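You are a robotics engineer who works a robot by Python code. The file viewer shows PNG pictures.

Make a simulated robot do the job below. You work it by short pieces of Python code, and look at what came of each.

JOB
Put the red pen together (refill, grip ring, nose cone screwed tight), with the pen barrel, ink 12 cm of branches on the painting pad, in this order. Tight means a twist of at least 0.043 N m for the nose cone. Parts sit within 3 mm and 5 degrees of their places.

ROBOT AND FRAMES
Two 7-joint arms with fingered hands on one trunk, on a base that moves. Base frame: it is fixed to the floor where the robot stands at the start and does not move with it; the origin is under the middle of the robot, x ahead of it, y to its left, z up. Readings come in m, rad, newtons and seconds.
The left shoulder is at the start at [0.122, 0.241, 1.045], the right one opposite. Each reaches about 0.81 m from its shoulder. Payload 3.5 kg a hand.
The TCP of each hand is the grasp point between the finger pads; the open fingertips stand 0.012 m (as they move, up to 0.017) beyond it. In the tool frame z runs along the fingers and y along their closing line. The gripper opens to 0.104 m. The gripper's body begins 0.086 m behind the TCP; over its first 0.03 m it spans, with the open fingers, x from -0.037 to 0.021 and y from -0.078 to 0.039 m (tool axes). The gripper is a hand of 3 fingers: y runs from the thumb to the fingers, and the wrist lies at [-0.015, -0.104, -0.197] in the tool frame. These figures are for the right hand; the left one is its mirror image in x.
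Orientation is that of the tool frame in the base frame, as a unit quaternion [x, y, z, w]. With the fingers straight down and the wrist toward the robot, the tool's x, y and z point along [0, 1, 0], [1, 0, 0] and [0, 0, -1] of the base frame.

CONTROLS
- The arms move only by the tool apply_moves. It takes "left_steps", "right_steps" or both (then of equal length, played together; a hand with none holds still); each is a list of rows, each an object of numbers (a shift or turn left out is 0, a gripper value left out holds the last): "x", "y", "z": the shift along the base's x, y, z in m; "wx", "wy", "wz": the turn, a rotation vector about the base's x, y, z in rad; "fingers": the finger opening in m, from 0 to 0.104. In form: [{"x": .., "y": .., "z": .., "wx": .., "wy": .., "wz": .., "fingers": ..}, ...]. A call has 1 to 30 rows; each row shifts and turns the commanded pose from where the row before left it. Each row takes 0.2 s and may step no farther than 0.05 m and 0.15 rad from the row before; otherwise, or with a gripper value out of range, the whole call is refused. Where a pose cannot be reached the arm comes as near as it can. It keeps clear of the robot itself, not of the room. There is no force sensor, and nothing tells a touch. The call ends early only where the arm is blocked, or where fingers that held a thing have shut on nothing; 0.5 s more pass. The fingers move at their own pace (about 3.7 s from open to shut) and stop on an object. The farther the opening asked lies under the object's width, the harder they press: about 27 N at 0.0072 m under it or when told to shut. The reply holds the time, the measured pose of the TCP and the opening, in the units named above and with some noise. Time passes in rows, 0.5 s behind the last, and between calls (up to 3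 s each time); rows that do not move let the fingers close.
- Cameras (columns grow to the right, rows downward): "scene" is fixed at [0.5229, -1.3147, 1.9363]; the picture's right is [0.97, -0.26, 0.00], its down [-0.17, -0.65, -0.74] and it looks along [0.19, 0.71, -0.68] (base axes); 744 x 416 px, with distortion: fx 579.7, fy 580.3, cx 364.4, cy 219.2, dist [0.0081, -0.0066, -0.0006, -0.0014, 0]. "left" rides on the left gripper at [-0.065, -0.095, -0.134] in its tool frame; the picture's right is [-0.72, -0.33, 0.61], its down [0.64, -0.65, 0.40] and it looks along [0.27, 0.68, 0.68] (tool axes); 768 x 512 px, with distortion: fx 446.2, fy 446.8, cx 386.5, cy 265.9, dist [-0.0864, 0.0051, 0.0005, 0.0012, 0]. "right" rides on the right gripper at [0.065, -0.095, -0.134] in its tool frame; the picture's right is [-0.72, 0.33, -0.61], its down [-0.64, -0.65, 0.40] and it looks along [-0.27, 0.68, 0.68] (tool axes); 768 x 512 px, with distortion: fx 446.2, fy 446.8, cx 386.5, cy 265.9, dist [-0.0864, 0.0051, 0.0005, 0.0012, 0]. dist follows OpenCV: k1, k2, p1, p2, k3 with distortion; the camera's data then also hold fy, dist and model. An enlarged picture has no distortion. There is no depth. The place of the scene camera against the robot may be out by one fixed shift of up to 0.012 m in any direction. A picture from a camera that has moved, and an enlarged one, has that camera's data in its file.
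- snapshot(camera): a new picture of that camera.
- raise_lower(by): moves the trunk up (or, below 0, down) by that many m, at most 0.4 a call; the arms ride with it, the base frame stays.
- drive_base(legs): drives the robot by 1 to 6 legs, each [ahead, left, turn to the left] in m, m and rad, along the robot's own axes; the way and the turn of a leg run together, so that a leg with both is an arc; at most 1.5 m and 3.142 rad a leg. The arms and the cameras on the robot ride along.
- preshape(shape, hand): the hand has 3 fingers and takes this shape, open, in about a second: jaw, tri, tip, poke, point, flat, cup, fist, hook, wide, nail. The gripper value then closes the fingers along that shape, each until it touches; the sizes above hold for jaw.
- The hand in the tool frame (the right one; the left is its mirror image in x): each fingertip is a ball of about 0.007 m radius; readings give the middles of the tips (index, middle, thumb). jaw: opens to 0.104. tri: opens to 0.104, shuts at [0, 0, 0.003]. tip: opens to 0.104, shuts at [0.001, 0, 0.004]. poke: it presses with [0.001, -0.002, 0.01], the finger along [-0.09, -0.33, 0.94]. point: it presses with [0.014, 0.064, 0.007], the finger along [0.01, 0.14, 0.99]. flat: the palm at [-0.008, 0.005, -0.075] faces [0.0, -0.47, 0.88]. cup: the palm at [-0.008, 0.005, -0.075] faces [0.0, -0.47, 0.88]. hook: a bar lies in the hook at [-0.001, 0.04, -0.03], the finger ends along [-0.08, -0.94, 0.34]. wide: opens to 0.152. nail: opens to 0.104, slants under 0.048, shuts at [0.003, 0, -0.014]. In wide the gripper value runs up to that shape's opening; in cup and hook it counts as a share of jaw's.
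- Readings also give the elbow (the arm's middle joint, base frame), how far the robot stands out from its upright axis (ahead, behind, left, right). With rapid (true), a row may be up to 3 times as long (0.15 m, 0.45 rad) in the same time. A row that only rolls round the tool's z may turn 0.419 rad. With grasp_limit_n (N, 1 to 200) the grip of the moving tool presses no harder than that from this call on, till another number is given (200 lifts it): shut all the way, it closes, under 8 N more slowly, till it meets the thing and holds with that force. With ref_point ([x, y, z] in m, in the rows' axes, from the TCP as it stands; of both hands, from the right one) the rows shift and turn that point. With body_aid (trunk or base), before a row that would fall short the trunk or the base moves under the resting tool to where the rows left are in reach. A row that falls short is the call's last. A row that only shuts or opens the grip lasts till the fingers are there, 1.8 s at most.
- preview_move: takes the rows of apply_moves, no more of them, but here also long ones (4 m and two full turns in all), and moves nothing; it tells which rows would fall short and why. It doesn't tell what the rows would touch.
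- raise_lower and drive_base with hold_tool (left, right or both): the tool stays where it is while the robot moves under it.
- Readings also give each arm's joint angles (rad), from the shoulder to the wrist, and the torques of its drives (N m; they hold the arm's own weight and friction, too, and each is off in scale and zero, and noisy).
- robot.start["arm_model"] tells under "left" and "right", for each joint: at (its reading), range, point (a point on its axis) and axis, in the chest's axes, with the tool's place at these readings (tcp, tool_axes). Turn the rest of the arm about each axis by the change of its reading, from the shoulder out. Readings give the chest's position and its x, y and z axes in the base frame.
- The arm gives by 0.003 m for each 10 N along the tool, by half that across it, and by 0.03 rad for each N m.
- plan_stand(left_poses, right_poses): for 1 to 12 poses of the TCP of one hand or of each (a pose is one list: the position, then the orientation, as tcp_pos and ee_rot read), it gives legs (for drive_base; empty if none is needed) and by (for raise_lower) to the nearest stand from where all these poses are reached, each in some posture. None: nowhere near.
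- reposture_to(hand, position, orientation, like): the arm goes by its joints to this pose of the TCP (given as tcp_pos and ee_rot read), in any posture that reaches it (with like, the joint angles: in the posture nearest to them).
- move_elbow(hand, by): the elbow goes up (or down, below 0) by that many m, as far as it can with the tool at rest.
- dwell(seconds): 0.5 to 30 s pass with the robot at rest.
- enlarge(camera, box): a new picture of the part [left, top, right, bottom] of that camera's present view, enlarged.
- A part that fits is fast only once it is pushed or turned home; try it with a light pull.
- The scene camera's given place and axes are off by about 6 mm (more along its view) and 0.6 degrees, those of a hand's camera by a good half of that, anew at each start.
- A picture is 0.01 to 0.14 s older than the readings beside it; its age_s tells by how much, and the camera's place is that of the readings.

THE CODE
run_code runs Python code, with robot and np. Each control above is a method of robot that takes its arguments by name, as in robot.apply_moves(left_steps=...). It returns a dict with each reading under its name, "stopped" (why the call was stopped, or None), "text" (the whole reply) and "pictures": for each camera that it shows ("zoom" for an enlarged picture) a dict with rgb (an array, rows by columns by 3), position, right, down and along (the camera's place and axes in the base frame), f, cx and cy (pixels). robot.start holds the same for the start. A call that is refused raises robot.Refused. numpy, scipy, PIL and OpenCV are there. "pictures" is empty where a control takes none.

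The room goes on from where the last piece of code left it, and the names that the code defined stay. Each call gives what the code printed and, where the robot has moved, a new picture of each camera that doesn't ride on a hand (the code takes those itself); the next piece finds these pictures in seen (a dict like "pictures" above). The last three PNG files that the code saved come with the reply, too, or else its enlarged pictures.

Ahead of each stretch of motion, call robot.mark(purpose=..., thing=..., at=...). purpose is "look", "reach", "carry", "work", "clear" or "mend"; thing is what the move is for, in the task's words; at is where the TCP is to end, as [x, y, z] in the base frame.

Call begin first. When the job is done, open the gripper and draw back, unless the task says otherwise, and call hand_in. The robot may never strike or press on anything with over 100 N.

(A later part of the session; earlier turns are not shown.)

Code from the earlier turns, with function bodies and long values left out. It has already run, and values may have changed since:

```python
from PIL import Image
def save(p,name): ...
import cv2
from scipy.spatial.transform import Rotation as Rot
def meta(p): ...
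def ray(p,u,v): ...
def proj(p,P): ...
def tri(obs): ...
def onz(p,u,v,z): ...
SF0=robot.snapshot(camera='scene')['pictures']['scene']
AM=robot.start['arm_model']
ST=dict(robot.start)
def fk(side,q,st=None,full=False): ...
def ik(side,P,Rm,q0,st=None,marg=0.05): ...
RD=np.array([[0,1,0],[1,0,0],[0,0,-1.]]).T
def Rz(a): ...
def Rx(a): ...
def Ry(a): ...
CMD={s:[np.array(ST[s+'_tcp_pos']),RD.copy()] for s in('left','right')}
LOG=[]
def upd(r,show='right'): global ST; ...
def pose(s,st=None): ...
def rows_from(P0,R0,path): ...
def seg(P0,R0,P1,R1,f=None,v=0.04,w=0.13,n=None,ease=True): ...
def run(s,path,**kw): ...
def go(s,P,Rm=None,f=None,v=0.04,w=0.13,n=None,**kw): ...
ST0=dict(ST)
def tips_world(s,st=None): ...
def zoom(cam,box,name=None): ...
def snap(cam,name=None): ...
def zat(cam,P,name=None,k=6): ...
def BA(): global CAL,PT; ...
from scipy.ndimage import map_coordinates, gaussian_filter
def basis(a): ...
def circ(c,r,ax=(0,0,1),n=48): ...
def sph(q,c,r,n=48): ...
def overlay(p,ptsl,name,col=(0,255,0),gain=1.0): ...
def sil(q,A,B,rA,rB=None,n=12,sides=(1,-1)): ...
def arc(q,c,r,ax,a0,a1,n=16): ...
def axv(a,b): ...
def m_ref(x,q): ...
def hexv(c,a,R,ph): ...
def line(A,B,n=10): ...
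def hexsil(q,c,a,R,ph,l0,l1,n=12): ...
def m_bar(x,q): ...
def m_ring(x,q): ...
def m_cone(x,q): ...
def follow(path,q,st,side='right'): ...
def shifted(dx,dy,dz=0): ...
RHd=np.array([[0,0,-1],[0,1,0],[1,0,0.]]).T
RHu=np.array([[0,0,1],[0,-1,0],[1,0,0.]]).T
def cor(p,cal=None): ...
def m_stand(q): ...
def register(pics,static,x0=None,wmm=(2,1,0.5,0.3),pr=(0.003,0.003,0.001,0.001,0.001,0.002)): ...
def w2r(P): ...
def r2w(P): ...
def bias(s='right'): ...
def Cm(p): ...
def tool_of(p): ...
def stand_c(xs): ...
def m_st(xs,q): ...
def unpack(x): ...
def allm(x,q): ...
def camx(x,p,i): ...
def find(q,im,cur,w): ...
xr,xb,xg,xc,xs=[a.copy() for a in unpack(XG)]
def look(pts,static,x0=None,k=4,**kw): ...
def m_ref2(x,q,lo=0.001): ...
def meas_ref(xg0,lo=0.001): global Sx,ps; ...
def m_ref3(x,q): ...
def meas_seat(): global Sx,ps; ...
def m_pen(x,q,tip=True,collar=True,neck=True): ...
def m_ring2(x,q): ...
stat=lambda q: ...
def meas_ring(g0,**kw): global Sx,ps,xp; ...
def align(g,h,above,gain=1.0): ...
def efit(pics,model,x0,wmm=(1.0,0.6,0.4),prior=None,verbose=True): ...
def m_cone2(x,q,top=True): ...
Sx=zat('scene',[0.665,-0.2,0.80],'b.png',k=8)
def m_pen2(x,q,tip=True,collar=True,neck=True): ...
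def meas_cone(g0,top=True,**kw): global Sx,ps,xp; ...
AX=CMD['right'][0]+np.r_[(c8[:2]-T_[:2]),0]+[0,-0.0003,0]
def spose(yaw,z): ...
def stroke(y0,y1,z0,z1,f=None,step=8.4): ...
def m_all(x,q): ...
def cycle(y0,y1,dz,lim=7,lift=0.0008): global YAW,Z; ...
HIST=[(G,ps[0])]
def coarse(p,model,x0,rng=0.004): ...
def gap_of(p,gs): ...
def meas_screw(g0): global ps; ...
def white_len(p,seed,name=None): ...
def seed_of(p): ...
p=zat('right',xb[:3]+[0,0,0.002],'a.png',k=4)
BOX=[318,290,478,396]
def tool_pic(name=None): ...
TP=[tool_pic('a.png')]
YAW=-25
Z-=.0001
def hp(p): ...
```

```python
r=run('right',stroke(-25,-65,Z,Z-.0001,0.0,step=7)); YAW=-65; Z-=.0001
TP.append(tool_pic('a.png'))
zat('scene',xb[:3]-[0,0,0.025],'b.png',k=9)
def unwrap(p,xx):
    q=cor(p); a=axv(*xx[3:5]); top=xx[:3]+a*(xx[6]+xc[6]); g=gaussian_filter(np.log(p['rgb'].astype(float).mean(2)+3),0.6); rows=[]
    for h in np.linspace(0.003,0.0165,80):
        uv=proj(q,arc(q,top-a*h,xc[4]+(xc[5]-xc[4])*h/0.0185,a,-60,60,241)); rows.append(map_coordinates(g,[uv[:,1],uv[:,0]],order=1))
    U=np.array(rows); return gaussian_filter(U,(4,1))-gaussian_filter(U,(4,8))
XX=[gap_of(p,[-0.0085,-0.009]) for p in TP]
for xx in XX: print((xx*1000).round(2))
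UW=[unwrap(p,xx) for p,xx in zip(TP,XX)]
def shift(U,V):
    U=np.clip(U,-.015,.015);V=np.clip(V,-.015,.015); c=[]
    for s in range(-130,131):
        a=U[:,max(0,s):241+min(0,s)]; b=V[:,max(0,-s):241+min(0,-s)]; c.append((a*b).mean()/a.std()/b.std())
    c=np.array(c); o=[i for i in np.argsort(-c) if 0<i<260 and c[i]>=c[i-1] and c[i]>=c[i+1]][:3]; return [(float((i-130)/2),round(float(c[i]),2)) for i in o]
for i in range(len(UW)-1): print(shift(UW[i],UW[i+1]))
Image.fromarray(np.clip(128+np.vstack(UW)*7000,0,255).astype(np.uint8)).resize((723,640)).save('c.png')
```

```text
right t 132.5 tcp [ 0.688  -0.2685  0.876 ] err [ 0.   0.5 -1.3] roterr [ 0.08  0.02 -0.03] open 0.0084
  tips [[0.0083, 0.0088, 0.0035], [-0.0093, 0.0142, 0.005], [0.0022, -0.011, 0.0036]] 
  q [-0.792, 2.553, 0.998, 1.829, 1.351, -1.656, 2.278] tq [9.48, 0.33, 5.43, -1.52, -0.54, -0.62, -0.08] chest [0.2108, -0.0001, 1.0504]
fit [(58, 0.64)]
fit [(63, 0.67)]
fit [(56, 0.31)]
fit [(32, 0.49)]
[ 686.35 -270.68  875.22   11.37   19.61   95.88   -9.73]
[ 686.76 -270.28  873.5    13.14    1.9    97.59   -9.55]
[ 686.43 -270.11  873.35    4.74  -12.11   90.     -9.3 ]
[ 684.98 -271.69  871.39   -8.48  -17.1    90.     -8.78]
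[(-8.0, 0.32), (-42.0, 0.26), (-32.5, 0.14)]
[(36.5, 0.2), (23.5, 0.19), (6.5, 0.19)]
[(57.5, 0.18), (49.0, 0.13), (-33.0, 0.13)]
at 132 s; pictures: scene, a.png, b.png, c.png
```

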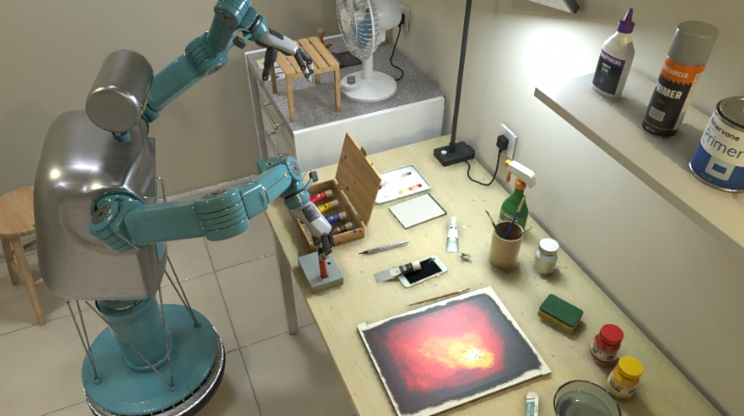

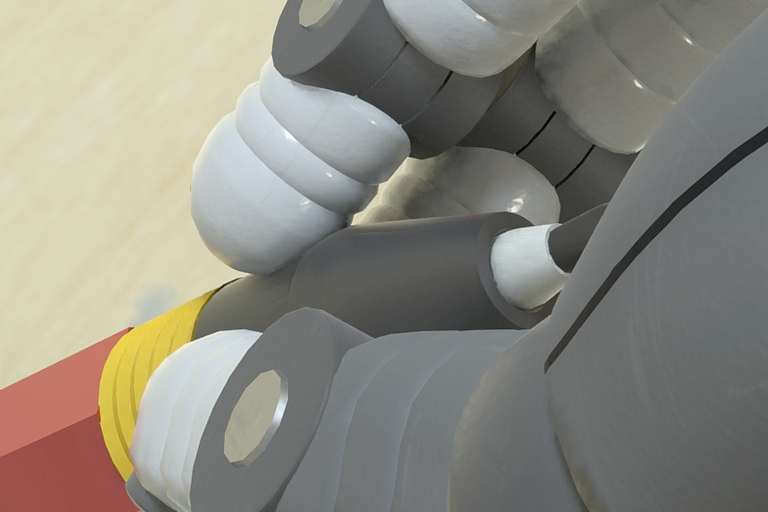

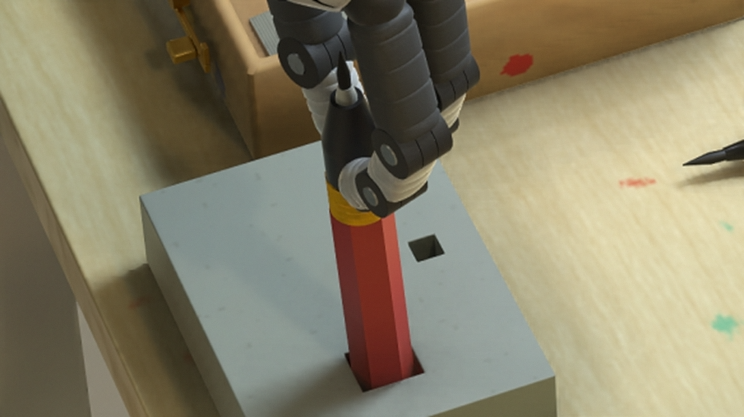

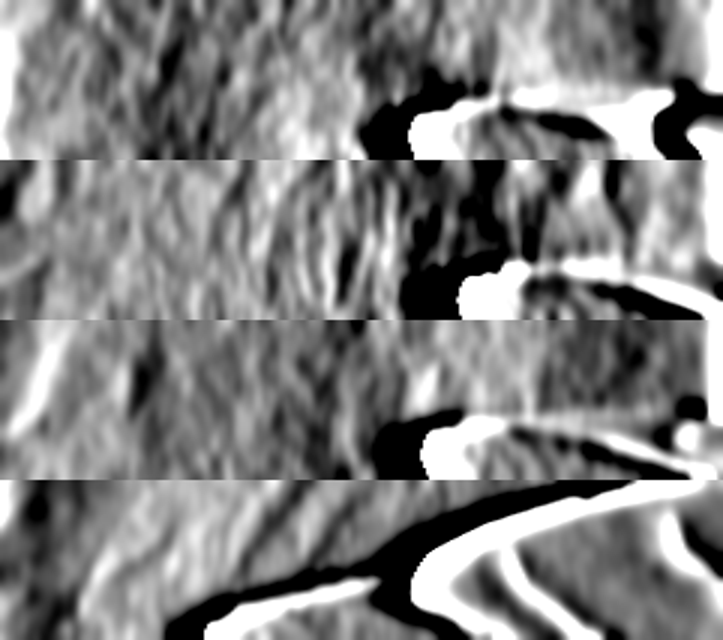

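```python
Z+=0.0005
r=run('right',[spose(YAW,Z)+(0.025,)]*2+stroke(YAW,15,Z,Z,0.025)); YAW=15
def avg_pic(n=4):
    L=[zoom('right',BOX) for i in range(n)]; p=L[0]; p['rgb']=np.mean([l['rgb'] for l in L],0); return p
def show(p,name): Image.fromarray(np.clip(255*(p['rgb']/255.)**0.6,0,255).astype(np.uint8)).save(name)
O1=avg_pic(); show(O1,'a.png')
SO1=zat('scene',xb[:3]-[0,0,0.025],'b.png',k=9)
ps=[zat('right',xb[:3]+[0,0,-0.01],k=3)]
xx=gap_of(ps[0],[-0.009]); print(xx*1000); P,Rm=tool_of(ps[0]); print(Rm.T@(xx[:3]-P))
overlay(ps[0],m_all(xx,cor(ps[0])),'c.png',gain=1.4)
```

```text
right t 136.5 tcp [ 0.6874 -0.2703  0.8759] err [-0.4  0.8 -1.9] roterr [-0.2  -0.05 -0.05] open 0.0244
  tips [[0.0092, 0.0189, 0.0043], [-0.0091, 0.02, 0.0042], [0.0, -0.02, 0.003]] 
  q [-0.679, 2.054, 0.911, 2.021, 1.265, -0.798, 0.815] tq [7.13, 2.42, 7.05, -1.65, -0.57, 0.19, -0.06] chest [0.2107, -0.0002, 1.0504]
fit [(79, 0.4)]
[ 684.3449 -270.1686  871.999   -12.5296  -12.889    12.9346   -9.5735]
[ 0.0004 -0.0024  0.0029]
at 137 s; pictures: scene, a.png, b.png, c.png
```

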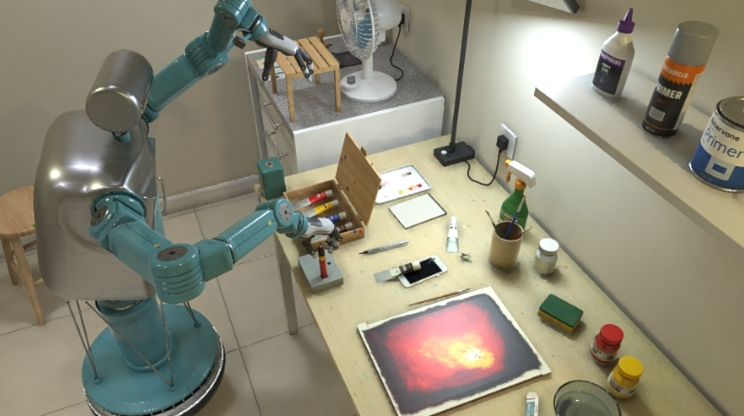

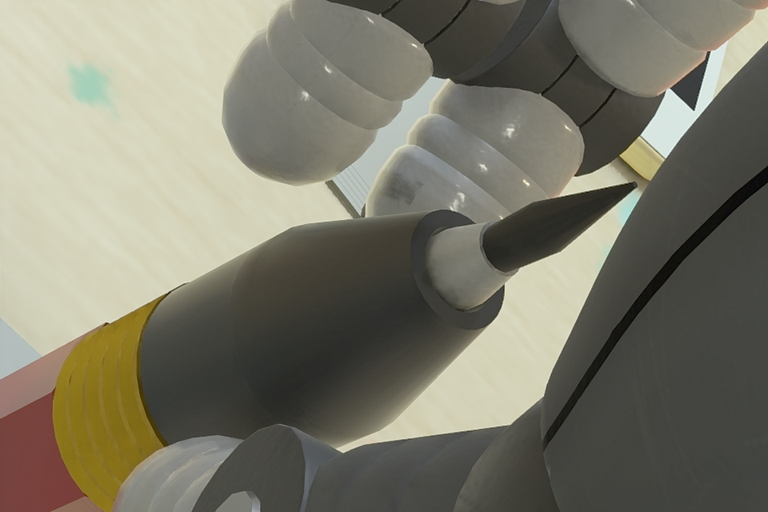

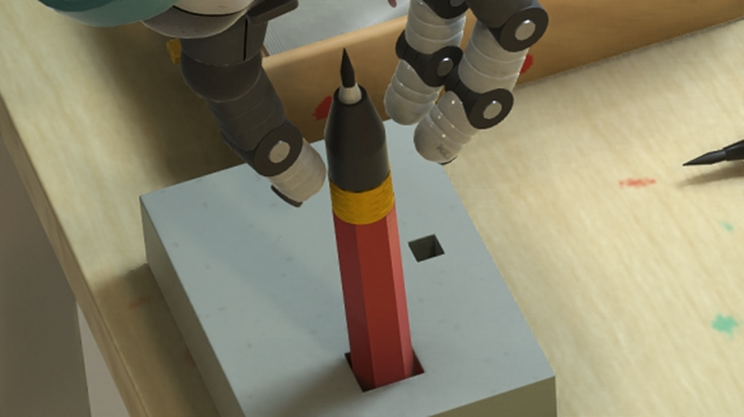

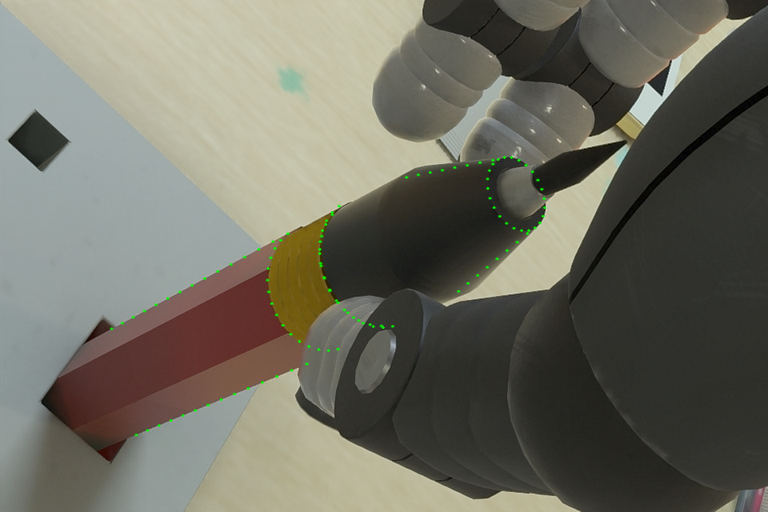

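```python
r=run('right',[spose(15,Z)+(0.0,)]*2,grasp_limit_n=16)
G0=tool_pic('a.png'); SG0=zat('scene',xb[:3]-[0,0,0.025],k=9)
r=run('right',stroke(15,0,Z,Z,0.0,step=5)); YAW=0
G1=tool_pic('b.png'); SG1=zat('scene',xb[:3]-[0,0,0.025],k=9)
Image.fromarray(np.hstack([SG0['rgb'][:,200:560],SG1['rgb'][:,200:560]])).save('c.png')
```

```text
right t 137.9 tcp [ 0.6877 -0.2715  0.8739] err [-0.1 -0.4 -3.9] roterr [-0.2  -0.05 -0.21] open 0.0103
  tips [[0.0086, 0.0117, 0.0037], [-0.0085, 0.0146, 0.0045], [0.0002, -0.0105, 0.0029]] 
  q [-0.681, 2.056, 0.911, 2.021, 1.262, -0.798, 0.82] tq [7.72, 2.35, 7.54, -1.31, -0.4, 0.19, -0.11] chest [0.2108, -0.0002, 1.0504]
right t 139.0 tcp [ 0.6871 -0.2695  0.8761] err [-0.5  1.2 -1.7] roterr [0.07 0.06 0.17] open 0.0091
  tips [[0.0094, 0.0101, 0.0041], [-0.0085, 0.0146, 0.0045], [-0.0013, -0.0096, 0.0022]] 
  q [-0.679, 2.117, 0.915, 2.077, 1.105, -0.962, 1.216] tq [7.93, 1.99, 7.04, -2.09, -1.0, -0.32, -0.07] chest [0.2108, 0.0, 1.0504]
at 139 s; pictures: scene, a.png, b.png, c.png
```

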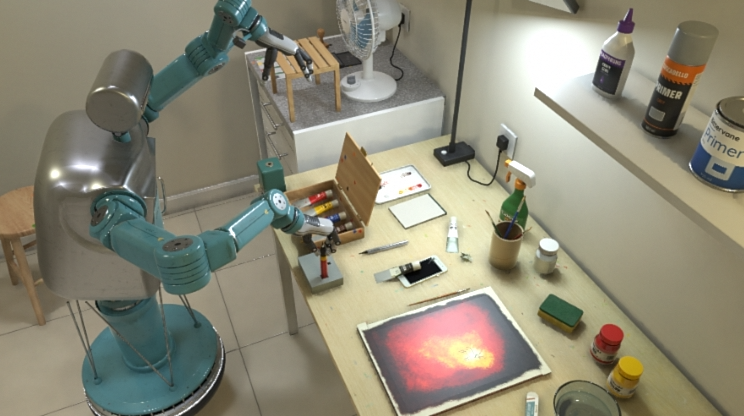

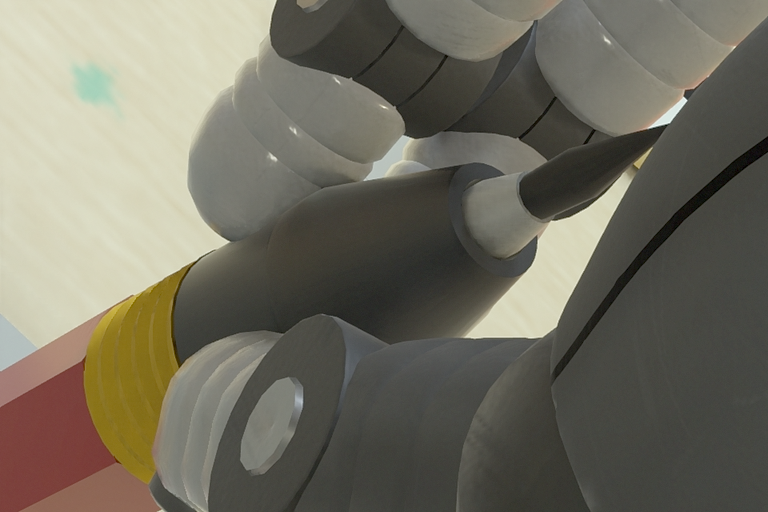

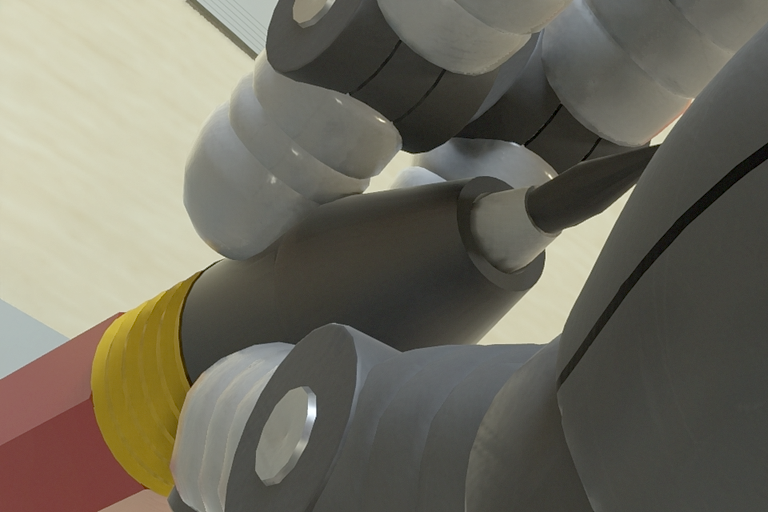

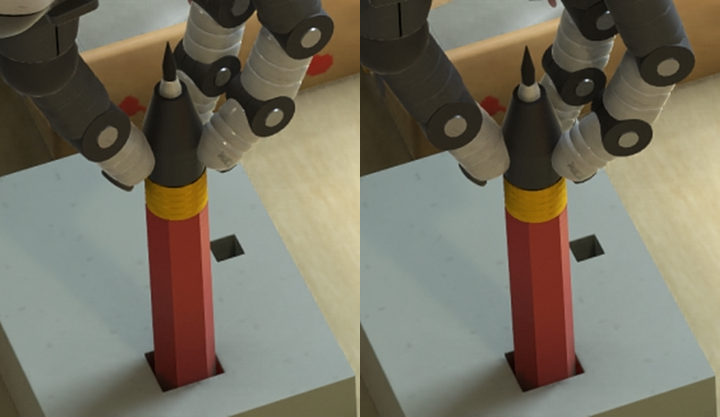

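```python
r=run('right',stroke(0,-15,Z,Z,0.0,step=5)); YAW=-15
G2=tool_pic('b.png'); SG2=zat('scene',xb[:3]-[0,0,0.025],k=9)
Image.fromarray(np.hstack([SG1['rgb'][:,200:560],SG2['rgb'][:,200:560]])).save('c.png')
zat('right',[xb[0],xb[1],0.81],'a.png',k=4)
```

```text
right t 140.1 tcp [ 0.6871 -0.2694  0.8764] err [-0.4  0.9 -1.4] roterr [0.31 0.12 0.06] open 0.0095
  tips [[0.0082, 0.0092, 0.0034], [-0.0085, 0.0146, 0.0045], [-0.0027, -0.0098, 0.0018]] 
  q [-0.686, 2.208, 0.922, 2.091, 1.061, -1.147, 1.545] tq [8.62, 1.82, 6.69, -1.96, -1.09, -0.66, 0.01] chest [0.211, 0.0001, 1.0504]
at 140 s; pictures: scene, b.png, c.png, a.png
```

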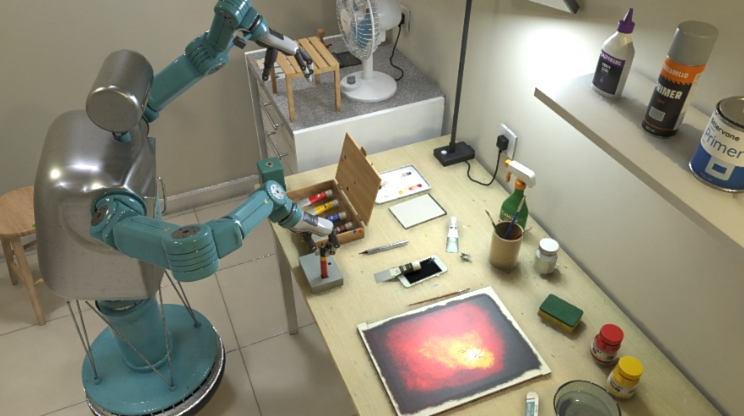

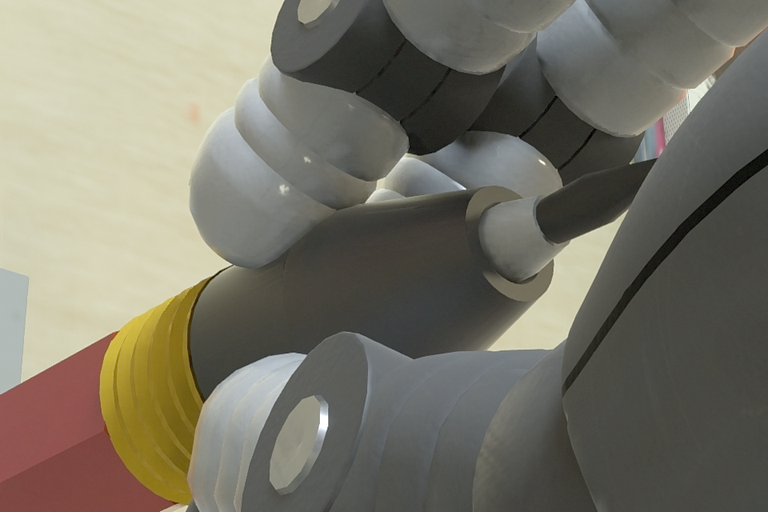

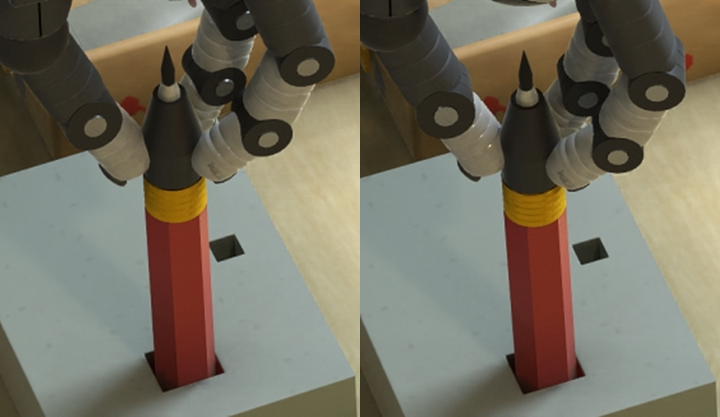

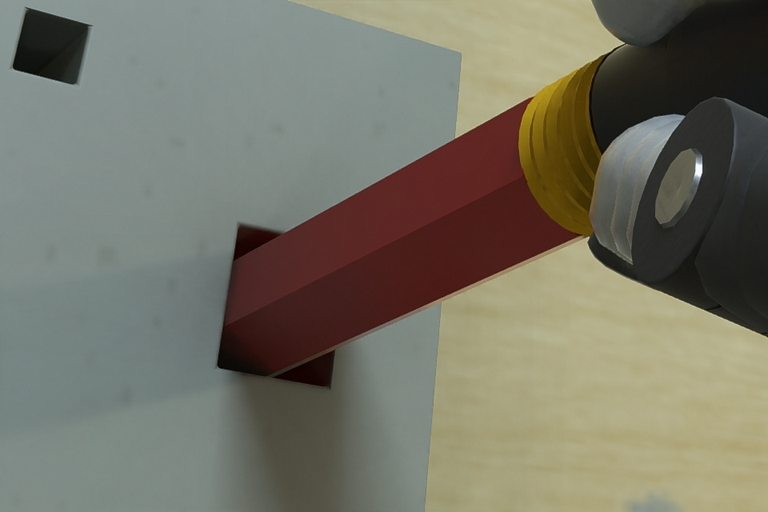

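```python
SS=zat('scene',[0.685,-0.245,0.81])
Rz_=[zat('right',P,k=3) for P in ([xb[0],xb[1],0.85],stand_c(xs)[0],stand_c(xs)[1])]
for p in (Sx,SO1,SG1,SG2,SS):
    x_=efit([p],m_st,xs,wmm=(3,2,1,.5),prior=[1,1,1e-6,1,1e-6,1e-6],verbose=False); print(((x_-xs)*1000).round(2))
for p in (SO1,SG0,SG1,SG2):
    c=coarse(p,m_all,np.r_[xb[:3],-0.015,0,0.09,-0.009])[1]
    print((efit([p],m_all,c,wmm=(1.5,.8,.5),prior=[.003,.003,.003,.03,.002,.05,.001],verbose=False)*1000).round(1))
overlay(SS,m_st(xs,None),'a.png')
```

```text
[ 0.03  0.09 -0.    1.2  -0.    0.  ]
[ 0.02 -0.29 -0.   -1.81 -0.   -0.  ]
[ 0.02 -0.3  -0.   -1.64 -0.   -0.  ]
[  0.85  -1.27  -0.   -23.47  -0.    -0.  ]
[  0.92  -1.11   0.   -21.81  -0.     0.  ]
[ 684.3 -274.8  875.6  -32.7    2.5  107.    -9.2]
[ 689.4 -274.3  875.7   13.9    1.8   96.1   -9.4]
[ 689.  -274.2  874.6   10.5    2.   122.    -9.4]
[ 688.4 -275.   873.8    3.4    2.1  109.    -9.4]
at 140 s; pictures: a.png
```

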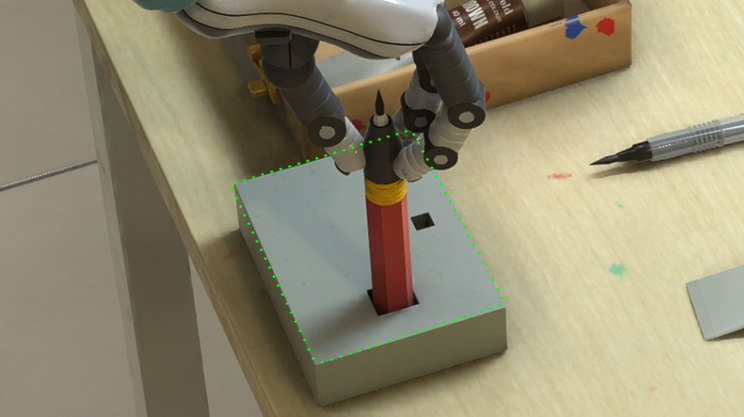

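```python
AX=AX+[0.0002,0.0010,0]
r=run('right',[spose(-15,Z-0.0022)+(0.0,)]+stroke(-15,-25,Z-0.0024,Z-0.0024,0.0,step=5)); YAW=-25
G3=tool_pic('b.png'); SG3=zat('scene',xb[:3]-[0,0,0.025],k=9)
Image.fromarray(np.hstack([SG2['rgb'][:,200:560],SG3['rgb'][:,200:560]])).save('c.png')
SS=zat('scene',[0.685,-0.245,0.81])
xs2=efit([SS],m_st,xs,wmm=(3,2,1,.5),prior=[1,1,1e-6,1,1e-6,1e-6],verbose=False); print(((xs2-xs)*1000).round(2))
```

```text
right t 141.4 tcp [ 0.6886 -0.2695  0.8736] err [ 0.9 -0.5 -1.8] roterr [-0.19 -0.23 -0.  ] open 0.0091
  tips [[0.008, 0.008, 0.0037], [-0.0092, 0.0109, 0.0018], [0.0076, -0.0039, 0.001]] 
  q [-0.723, 2.281, 0.955, 2.072, 1.068, -1.286, 1.73] tq [7.85, 1.61, 5.72, -0.82, -0.13, -0.52, -0.08] chest [0.2112, -0.0002, 1.0502]
[  0.91  -1.1    0.   -21.75   0.     0.  ]
at 141 s; pictures: scene, b.png, c.png
```

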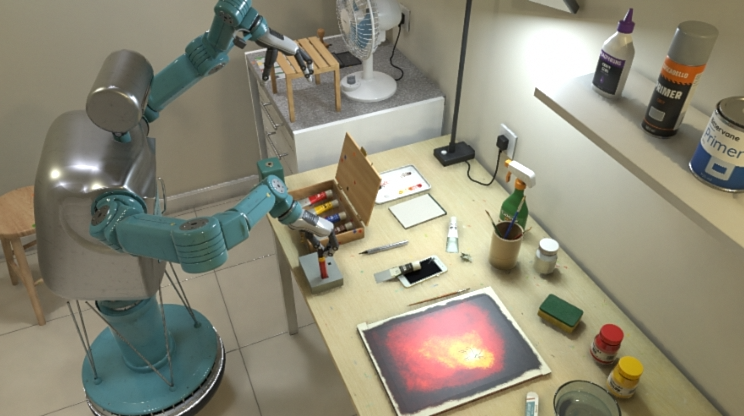

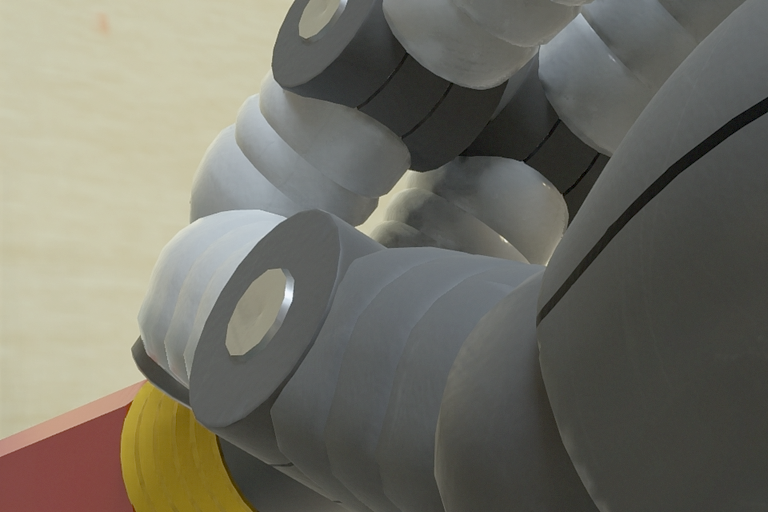

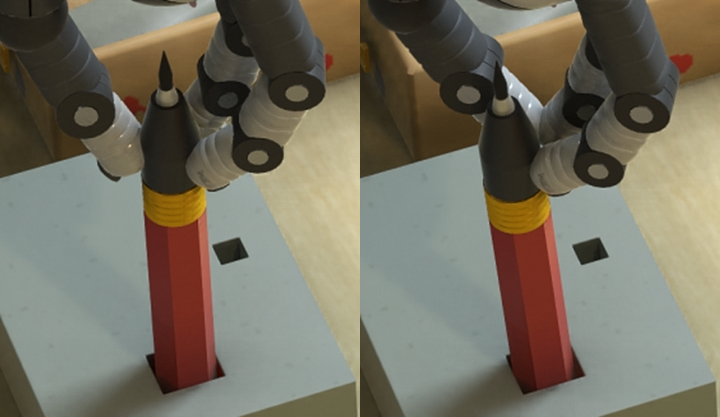

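```python
def regress(st):
    q=np.array(st['right_joint angles']); m=AM['right']; C=np.array(st['chest axes']).T
    P,RR,pts,axs=fk('right',q,st,True); R=np.eye(3); Y=np.zeros((7,21))
    for i in range(7):
        a=np.array(m['axis'][i]); R=R@Rot.from_rotvec(a/np.linalg.norm(a)*(q[i]-m['at'][i])).as_matrix()
        for j in range(i+1): Y[j,3*i:3*i+3]=np.cross([0,0,1.],axs[j])@C@R
    J=np.array([np.r_[np.cross(a,P-p),a] for a,p in zip(axs,pts)])
    return Y,J
L=[ST0]+LOG; rows=[];sg=np.zeros(7);D=[]
for i,st in enumerate(L):
    if i:
        dq=np.array(st['right_joint angles'])-L[i-1]['right_joint angles']; sg=np.where(abs(dq)>0.004,np.sign(dq),sg)
    Y,J=regress(st); D.append((st['clock'],np.hstack([Y,np.eye(7),np.diag(sg)]),J,np.array(st['right_joint torques']),st['right_opening']))
free=[d for d in D if d[4]>0.015 or 14<d[0]<17.5 or 30<d[0]<34 or 48<d[0]<53]
sd=np.array([.3,.3,.25,.2,.06,.06,.035])
A=np.vstack([d[1]/sd[:,None] for d in free]); b=np.concatenate([d[3]/sd for d in free])
th=np.linalg.solve(A.T@A+1e-3*np.eye(35),A.T@b)
res=np.array([d[3]-d[1]@th for d in free]); sd=res.std(0)*1.1; print(len(free),sd,th[-7:])
for d in D:
    e=d[3]-d[1]@th; F_=np.linalg.lstsq(d[2][:,:3]/sd[:,None],e/sd,rcond=None)[0]
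    W=np.linalg.lstsq(d[2][:,[0,1,2,5]]/sd[:,None],e/sd,rcond=None)[0]
    if d[0]>125 or 35<d[0]<40 or 19<d[0]<21: print(d[0],'force by hand',F_.round(1),'Mz',W[3].round(3),'res',e.round(2))
Jn=d[2][:,[0,1,2,5]]/sd[:,None]; print(np.sqrt(np.diag(np.linalg.inv(Jn.T@Jn))))
```

```text
33 [0.2653 0.3411 0.2214 0.258  0.0516 0.0559 0.0351] [ 0.0918  0.0585 -0.0307  0.0775  0.0233  0.0029  0.0056]
19.2 force by hand [-0.7 -0.1 -1.2] Mz 0.027 res [-0.28  0.   -0.87  0.09  0.2  -0.1  -0.05]
19.9 force by hand [-1.1 -0.1 -1.9] Mz -0.022 res [-0.73  0.38 -1.15  0.26  0.32 -0.19 -0.02]
20.6 force by hand [-1.  -0.4  1.5] Mz 0.025 res [ 0.43  0.34  0.44  0.08 -0.03 -0.08 -0.03]
35.5 force by hand [-1.3  0.1 -2.8] Mz 0.031 res [-0.91  0.35 -1.66  0.48  0.48 -0.06 -0.06]
36.3 force by hand [-0.  -0.2  0.4] Mz -0.062 res [ 0.27  0.28 -0.05  0.03 -0.05 -0.07  0.05]
38.5 force by hand [-0.4  0.3 -7.4] Mz -0.066 res [-2.75  0.11 -3.25  1.01  0.77 -0.09  0.02]
39.5 force by hand [-0.5 -0.1  0.5] Mz -0.084 res [ 0.4  -0.31 -0.12 -0.06  0.03 -0.05  0.06]
126.8 force by hand [-0.2  0.3  0.7] Mz -0.021 res [ 0.43 -0.42  0.13  0.35  0.12  0.06  0.03]
128.7 force by hand [-1.3 -0.1  0.7] Mz 0.002 res [-0.1  -0.12  0.24 -0.11  0.15 -0.06 -0.02]
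130.6 force by hand [ 0.2 -0.5 -0.2] Mz -0.036 res [-0.04 -0.15 -0.23  0.14 -0.04 -0.1   0.03]
132.5 force by hand [-0.8 -0.4 -0.1] Mz -0.002 res [ 0.01 -0.14 -0.43  0.49  0.13 -0.13 -0.02]
136.5 force by hand [ 0.8  0.  -0.5] Mz -0.024 res [-0.33  0.16  0.19 -0.41 -0.06  0.    0.01]
137.9 force by hand [-1.4 -0.2  1.7] Mz 0.06 res [ 0.25  0.1   0.68 -0.07  0.12  0.01 -0.05]
139.0 force by hand [ 0.6 -1.9  1.1] Mz -0.043 res [ 0.33 -0.11  0.39 -0.74 -0.34 -0.34 -0.01]
140.1 force by hand [-0.2 -2.2  2.3] Mz -0.132 res [ 0.9   0.05  0.23 -0.47 -0.34 -0.53  0.07]
141.4 force by hand [-3.8 -0.2  0.5] Mz -0.091 res [-0.21  0.21 -0.63  0.87  0.61 -0.29 -0.02]
[0.4539 0.2401 0.5405 0.0406]
at 141 s; pictures: none, as the robot has not moved
```

```python
robot.mark(purpose='clear',thing='nose cone',at=[0.675,-0.275,0.96])
P0,Rm=spose(YAW,Z)
path=[(CMD['right'][0]+[0,0,0.001],Rm,0.034)]*2+[(P0+np.array(d),Rm,0.04) for d in[(-0.001,-0.001,0.012),(-0.002,-0.002,0.036),(-0.005,-0.003,0.062),(-0.014,-0.006,0.084)]]
r=run('right',path)
SO2=zat('scene',xb[:3]-[0,0,0.025],'b.png',k=9)
cs=stand_c(xs2)
ps=look([xb[:3]+[0,0,-0.01],cs[0],cs[1],cs[2],cs[3]],lambda q:m_st(xs2,q),k=3.5)
c=coarse(SO2,m_all,np.r_[xb[:3],-0.025,0,0.09,-0.009],rng=0.007)[1]; print(c)
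c=coarse(ps[0],m_all,c,rng=0.005)[1]
xpen=efit([ps[0],SO2],m_all,c,wmm=(2,1.5,.8,.5,.3),prior=[.01,.01,.003,.05,.05,.1,.001]); print(xpen*1000)
overlay(ps[0],m_all(xpen,cor(ps[0])),'a.png',gain=1.4)
```

```text
right t 143.2 tcp [ 0.6742 -0.2746  0.9616] err [ 0.5  0.4 -0.2] roterr [-0.06 -0.01  0.16] open 0.0386
  tips [[0.0097, 0.0272, 0.004], [-0.009, 0.0271, 0.0045], [-0.0004, -0.0278, 0.0026]] 
  q [-0.517, 2.246, 1.018, 2.066, 1.293, -1.382, 1.566] tq [7.89, 2.4, 6.39, -2.19, -0.75, -0.2, -0.08] chest [0.211, -0.0001, 1.0502]
fit [(25, 0.29), (34, 0.39), (27, 0.17), (23, 0.26), (28, 0.07)]
world->reading mm,mrad [ 0.5217  0.711  -1.17   -0.2807  0.1786 -0.1055]
tool [ 0.6728 -0.2744  0.9608] -cmd [-0.87  0.55 -0.97] rot mrad [-1.3  0.3  0.1]
[ 0.6868 -0.2712  0.8711 -0.025   0.      0.09   -0.009 ]
fit [(77, 0.94), (98, 0.86)]
[ 687.8485 -272.3947  872.0439   -3.7834   -6.1975  122.3517   -8.9078]
at 143 s; pictures: scene, b.png, a.png
```

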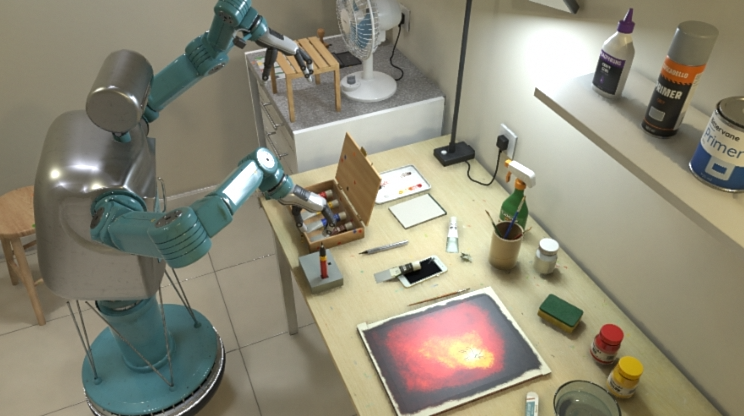

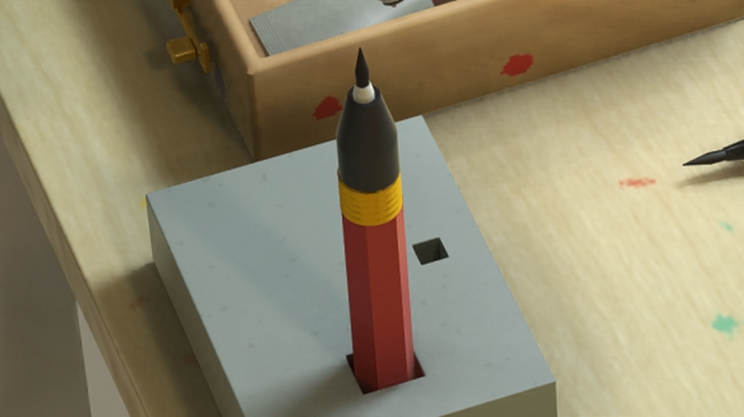

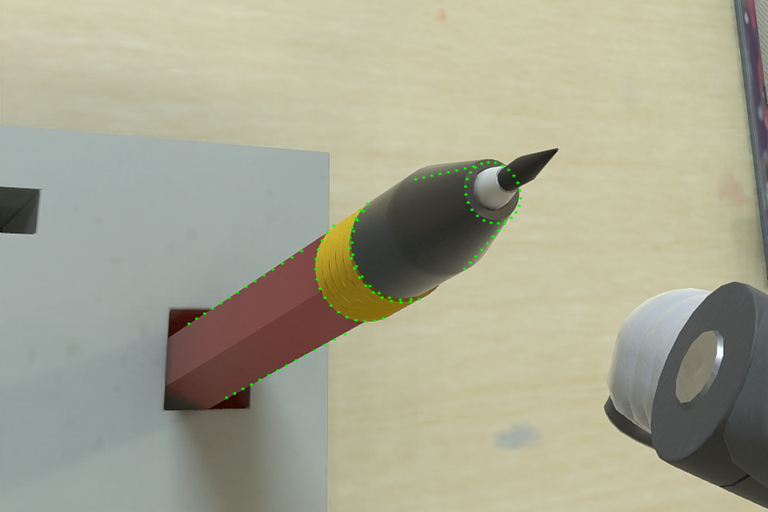

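```python
RF9=snap('right','a.png'); RF9['fix']=ps[0]['fix']
PADR=[zat('right',P,k=4) for P in([0.74,-0.44,0.76],[0.80,-0.54,0.76])]
for p in PADR: p['fix']=ps[0]['fix']
save(PADR[0],'b.png'); save(PADR[1],'c.png')
PADS=[zat('scene',P,k=6) for P in([0.82,-0.50,0.76],[0.85,-0.60,0.76])]
PADS0=zoom('scene',[340,270,600,416])
for u,v in [(258,190),(358,416)]: print('edge',onz(cor(SF0),u,v,0.75))
RG=Rz(7)@RHd; PG=np.array([0.688,-0.2722,0.826])-RG@[0,0,0.0035]
qn=np.array(ST['right_joint angles'])
for A,fa in(([0.66,-0.28,0.99],0),([0.58,-0.30,0.99],0.3),([0.55,-0.32,0.97],0.6),([0.5,-0.35,0.97],0.6)):
    RA=Rot.from_rotvec(fa*Rot.from_matrix(RG@CMD['right'][1].T).as_rotvec()).as_matrix()@CMD['right'][1]
    qa,e,_=follow(seg(*CMD['right'],A,RA),qn,ST)
    for B in([0.60,-0.283,0.86],[0.58,-0.29,0.97]):
        qb,e2=ik('right',np.array(B),RG,np.array([0.31,1.03,-0.34,1.84,-0.35,0.43,-0.29]),ST)
        pts=np.array([fk('right',qa+(qb-qa)*s)[0] for s in np.linspace(0,1,7)])
        print(A,B,round(e,3),round(e2,3),qa.round(2),qb.round(2),'\n',pts[1:-1].round(2).tolist())
```

```text
edge [0.5617 0.1775 0.75  ]
edge [ 0.6795 -0.673   0.75  ]
[0.66, -0.28, 0.99] [0.6, -0.283, 0.86] 0.0 0.0 [-0.45  2.21  1.05  2.07  1.36 -1.43  1.51] [-0.41  1.02  0.31  2.24 -0.41  0.35 -0.21] 
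 [[0.7, -0.33, 0.98], [0.72, -0.37, 0.96], [0.71, -0.38, 0.94], [0.69, -0.38, 0.92], [0.65, -0.34, 0.89]]
[0.66, -0.28, 0.99] [0.58, -0.29, 0.97] 0.0 0.001 [-0.45  2.21  1.05  2.07  1.36 -1.43  1.51] [-0.65  1.05  0.87  2.45 -0.71  0.35  0.44] 
 [[0.7, -0.3, 1.0], [0.72, -0.32, 1.02], [0.71, -0.32, 1.03], [0.68, -0.32, 1.03], [0.63, -0.31, 1.01]]
[0.58, -0.3, 0.99] [0.6, -0.283, 0.86] 0.223 0.0 [-0.41  1.92  1.14  2.46  1.08 -1.46  1.03] [-0.41  1.02  0.31  2.24 -0.41  0.35 -0.21] 
 [[0.65, -0.32, 1.0], [0.67, -0.34, 0.99], [0.68, -0.35, 0.98], [0.67, -0.35, 0.95], [0.64, -0.33, 0.91]]
[0.58, -0.3, 0.99] [0.58, -0.29, 0.97] 0.223 0.001 [-0.41  1.92  1.14  2.46  1.08 -1.46  1.03] [-0.65  1.05  0.87  2.45 -0.71  0.35  0.44] 
 [[0.65, -0.3, 1.03], [0.67, -0.31, 1.05], [0.66, -0.31, 1.06], [0.64, -0.31, 1.06], [0.62, -0.3, 1.03]]
[0.55, -0.32, 0.97] [0.6, -0.283, 0.86] 0.4 0.0 [-0.86  1.03  1.22  2.46  1.62 -0.28 -0.96] [-0.41  1.02  0.31  2.24 -0.41  0.35 -0.21] 
 [[0.6, -0.38, 0.96], [0.61, -0.39, 0.95], [0.62, -0.38, 0.94], [0.62, -0.36, 0.93], [0.61, -0.32, 0.9]]
[0.55, -0.32, 0.97] [0.58, -0.29, 0.97] 0.4 0.001 [-0.86  1.03  1.22  2.46  1.62 -0.28 -0.96] [-0.65  1.05  0.87  2.45 -0.71  0.35  0.44] 
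 [[0.6, -0.38, 0.98], [0.6, -0.37, 1.0], [0.6, -0.36, 1.02], [0.59, -0.33, 1.02], [0.59, -0.31, 1.0]]
[0.5, -0.35, 0.97] [0.6, -0.283, 0.86] 0.43 0.0 [-0.66  0.66  1.25  2.46  2.06 -0.64 -1.45] [-0.41  1.02  0.31  2.24 -0.41  0.35 -0.21] 
 [[0.55, -0.43, 0.94], [0.58, -0.45, 0.93], [0.61, -0.44, 0.93], [0.62, -0.4, 0.93], [0.62, -0.34, 0.91]]
[0.5, -0.35, 0.97] [0.58, -0.29, 0.97] 0.43 0.001 [-0.66  0.66  1.25  2.46  2.06 -0.64 -1.45] [-0.65  1.05  0.87  2.45 -0.71  0.35  0.44] 
 [[0.55, -0.44, 0.96], [0.57, -0.45, 0.98], [0.58, -0.44, 1.01], [0.59, -0.4, 1.03], [0.59, -0.34, 1.02]]
at 143 s; pictures: a.png, b.png, c.png
```

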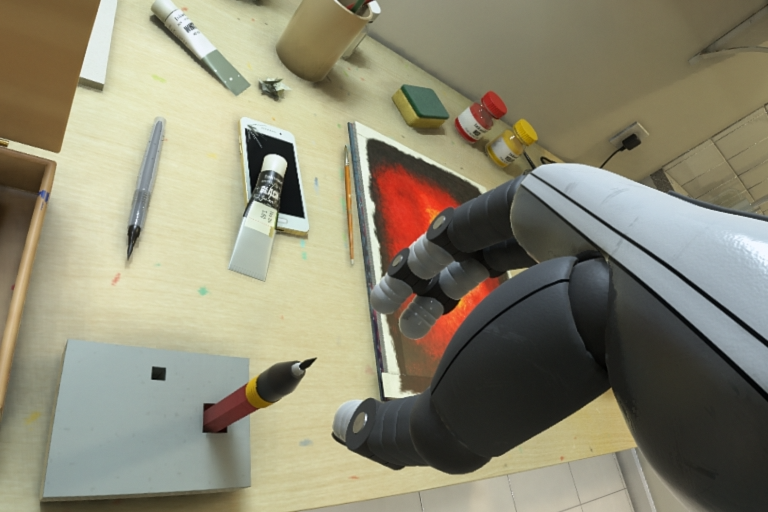

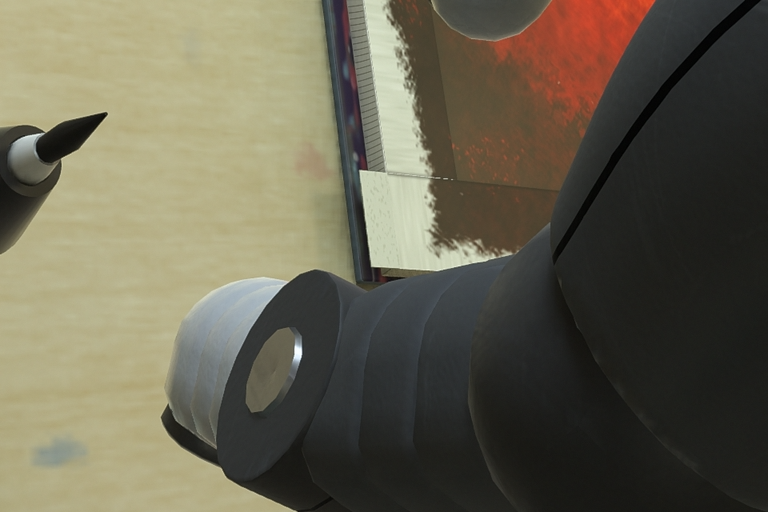

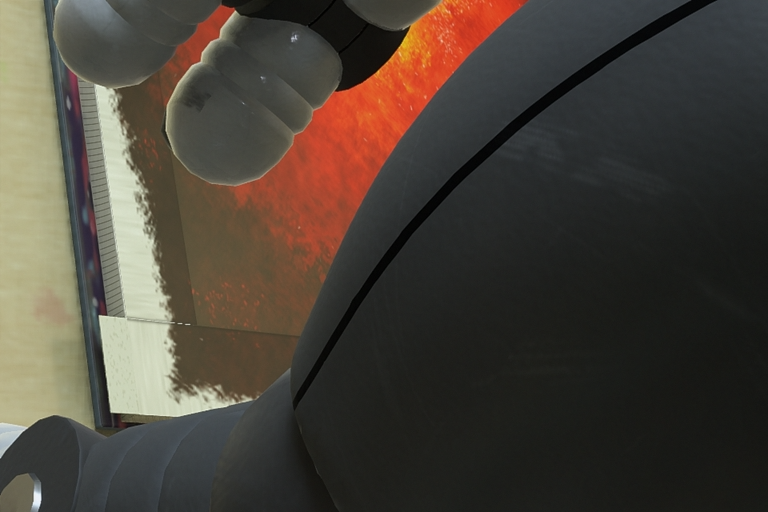

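```python
HP=np.array([[0.009,0.028,0.004],[-0.009,0.028,0.004],[0,-0.028,0.003],[0.012,0.05,-0.04],[-0.018,0.05,-0.04],[0.012,0.03,-0.09],[-0.02,0.03,-0.09],[0,-0.055,-0.07],[0.065,-0.095,-0.134],[-0.015,-0.104,-0.197]])
def clear(q):
    P,Rm=fk('right',q); X=P+HP@Rm.T
    d=np.hypot(np.hypot(X[:,0]-.688,X[:,1]+.272),np.maximum(X[:,2]-.912,0)); return d.min(),X[:,2].min()
B=np.array([0.61,-0.284,0.86])
for q0 in([0.31,1.03,-0.34,1.84,-0.35,0.43,-0.29],[0.2,0.7,-0.2,2.1,-0.35,0.6,-0.5],[0.0,0.5,0.0,2.1,-0.35,0.6,-0.8]):
    qb,e=ik('right',B,RG,np.array(q0)); print(qb.round(2),round(e,4),'elbow',fk('right',qb,full=True)[2][3])
    print(np.array([clear(qn+(qb-qn)*s) for s in np.linspace(0,1,11)]).T.round(3))
    qg,e,_=follow(seg(B,RG,PG,RG),qb,ST); print(' grasp',qg.round(2),e)
    for yaw in(0,-20):
        RW_=Rz(yaw)@Ry(25)@RHu; PW=np.array([0.82,-0.54,0.76])+RW_@[0.086,0,0]
        Rmid=Rz(-5)@Ry(-80)@RD; Pm=np.array([0.74,-0.40,0.99]); Pu=PG+[0,0,.07]
        qw,e,Q=follow(seg(PG,RG,Pu,RG)+seg(Pu,RG,Pm,Rmid,ease=False)+seg(Pm,Rmid,PW,RW_,ease=False)+seg(PW,RW_,PW+[0.08,0,0],RW_),qg,ST); print(' draw',yaw,qw.round(2),round(e,4),'maxstep',abs(np.diff(Q,axis=0)).max().round(2),'q6',Q[::3,5].round(2))
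def ortho(p,z,x0,x1,y0,y1,res=0.0004):
    X,Y=np.meshgrid(np.arange(x1,x0,-res),np.arange(y1,y0,-res),indexing='ij'); uv=proj(cor(p),np.c_[X.ravel(),Y.ravel(),np.full(X.size,z)]).reshape(*X.shape,2).astype(np.float32)
    return cv2.remap(p['rgb'].astype(np.uint8),uv[...,0],uv[...,1],cv2.INTER_LINEAR)
def bp(a): a=a.astype(np.float32)[...,0]; return gaussian_filter(a,1)-gaussian_filter(a,6)
for z in(0.756,0.760,0.764):
    a=ortho(PADR[0],z,0.755,0.82,-0.53,-0.45); b=ortho(PADS[0],z,0.755,0.82,-0.53,-0.45)
    print(z,cv2.phaseCorrelate(bp(a),bp(b)))
Image.fromarray(np.hstack([ortho(PADR[0],0.76,0.72,0.84,-0.55,-0.42),ortho(PADS[0],0.76,0.72,0.84,-0.55,-0.42)])).save('a.png')
Image.fromarray(ortho(PADS0,0.76,0.70,1.16,-0.74,-0.38,0.0007)).save('b.png')
```

```text
[-0.35  1.05  0.26  2.22 -0.39  0.35 -0.22] 0.0002 elbow [ 0.1658 -0.5053  0.9119]
[[0.049 0.049 0.066 0.09  0.106 0.097 0.072 0.051 0.053 0.047 0.079]
 [0.957 0.95  0.943 0.934 0.924 0.913 0.901 0.877 0.845 0.817 0.795]]
 grasp [ 0.18  1.01 -0.2   1.94 -0.46  0.35 -0.19] 5.3837754966823954e-05
 draw 0 [ 1.46  0.11  1.05  0.57 -1.2  -0.3   1.63] 0.0012 maxstep 0.69 q6 [ 0.29  0.29  0.29  0.2   0.01 -0.19 -0.28 -0.38 -0.47 -0.54]
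 draw -20 [ 1.55  0.2   0.8   0.2  -1.92 -0.67  2.69] 0.0784 maxstep 0.52 q6 [ 0.29  0.29  0.29  0.2   0.01 -0.17 -0.17 -0.14 -0.16 -0.45]
[-0.36  1.06  0.26  2.22 -0.34  0.34 -0.26] 0.0002 elbow [ 0.167  -0.5072  0.9152]
[[0.049 0.049 0.064 0.089 0.103 0.092 0.068 0.049 0.052 0.047 0.079]
 [0.957 0.949 0.941 0.932 0.921 0.909 0.897 0.876 0.844 0.817 0.795]]
 grasp [ 0.18  1.02 -0.22  1.94 -0.42  0.35 -0.23] 5.6481178502973663e-05
 draw 0 [ 1.47  0.11  1.08  0.57 -1.22 -0.29  1.62] 0.0013 maxstep 0.73 q6 [ 0.28  0.29  0.29  0.2   0.01 -0.19 -0.28 -0.38 -0.47 -0.53]
 draw -20 [ 1.55  0.2   0.8   0.2  -1.92 -0.67  2.69] 0.0784 maxstep 0.52 q6 [ 0.28  0.29  0.29  0.2   0.01 -0.17 -0.17 -0.14 -0.16 -0.45]
[-0.38  1.1   0.26  2.22 -0.21  0.33 -0.39] 0.0002 elbow [ 0.1705 -0.5124  0.9246]
[[0.049 0.047 0.061 0.084 0.094 0.079 0.057 0.044 0.049 0.046 0.079]
 [0.957 0.947 0.936 0.925 0.912 0.9   0.888 0.873 0.842 0.815 0.795]]
 grasp [ 0.2   1.06 -0.26  1.94 -0.29  0.33 -0.34] 6.510161541198777e-05
 draw 0 [ 1.49  0.1   1.16  0.57 -1.27 -0.27  1.59] 0.0015 maxstep 0.83 q6 [ 0.27  0.28  0.29  0.2   0.01 -0.19 -0.29 -0.39 -0.46 -0.5 ]
 draw -20 [ 1.55  0.2   0.8   0.2  -1.92 -0.67  2.69] 0.0784 maxstep 0.53 q6 [ 0.27  0.28  0.29  0.2   0.01 -0.17 -0.17 -0.14 -0.16 -0.45]
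0.756 ((-2.1396216698885127, -8.989269854431882), -0.006429210709936825)
0.76 ((-3.2184859836179385, 1.5725474787105185), 0.5702806810292688)
0.764 ((-2.9823563209846498, 0.9411054334563431), 0.008077755680790654)
at 143 s; pictures: a.png, b.png
```

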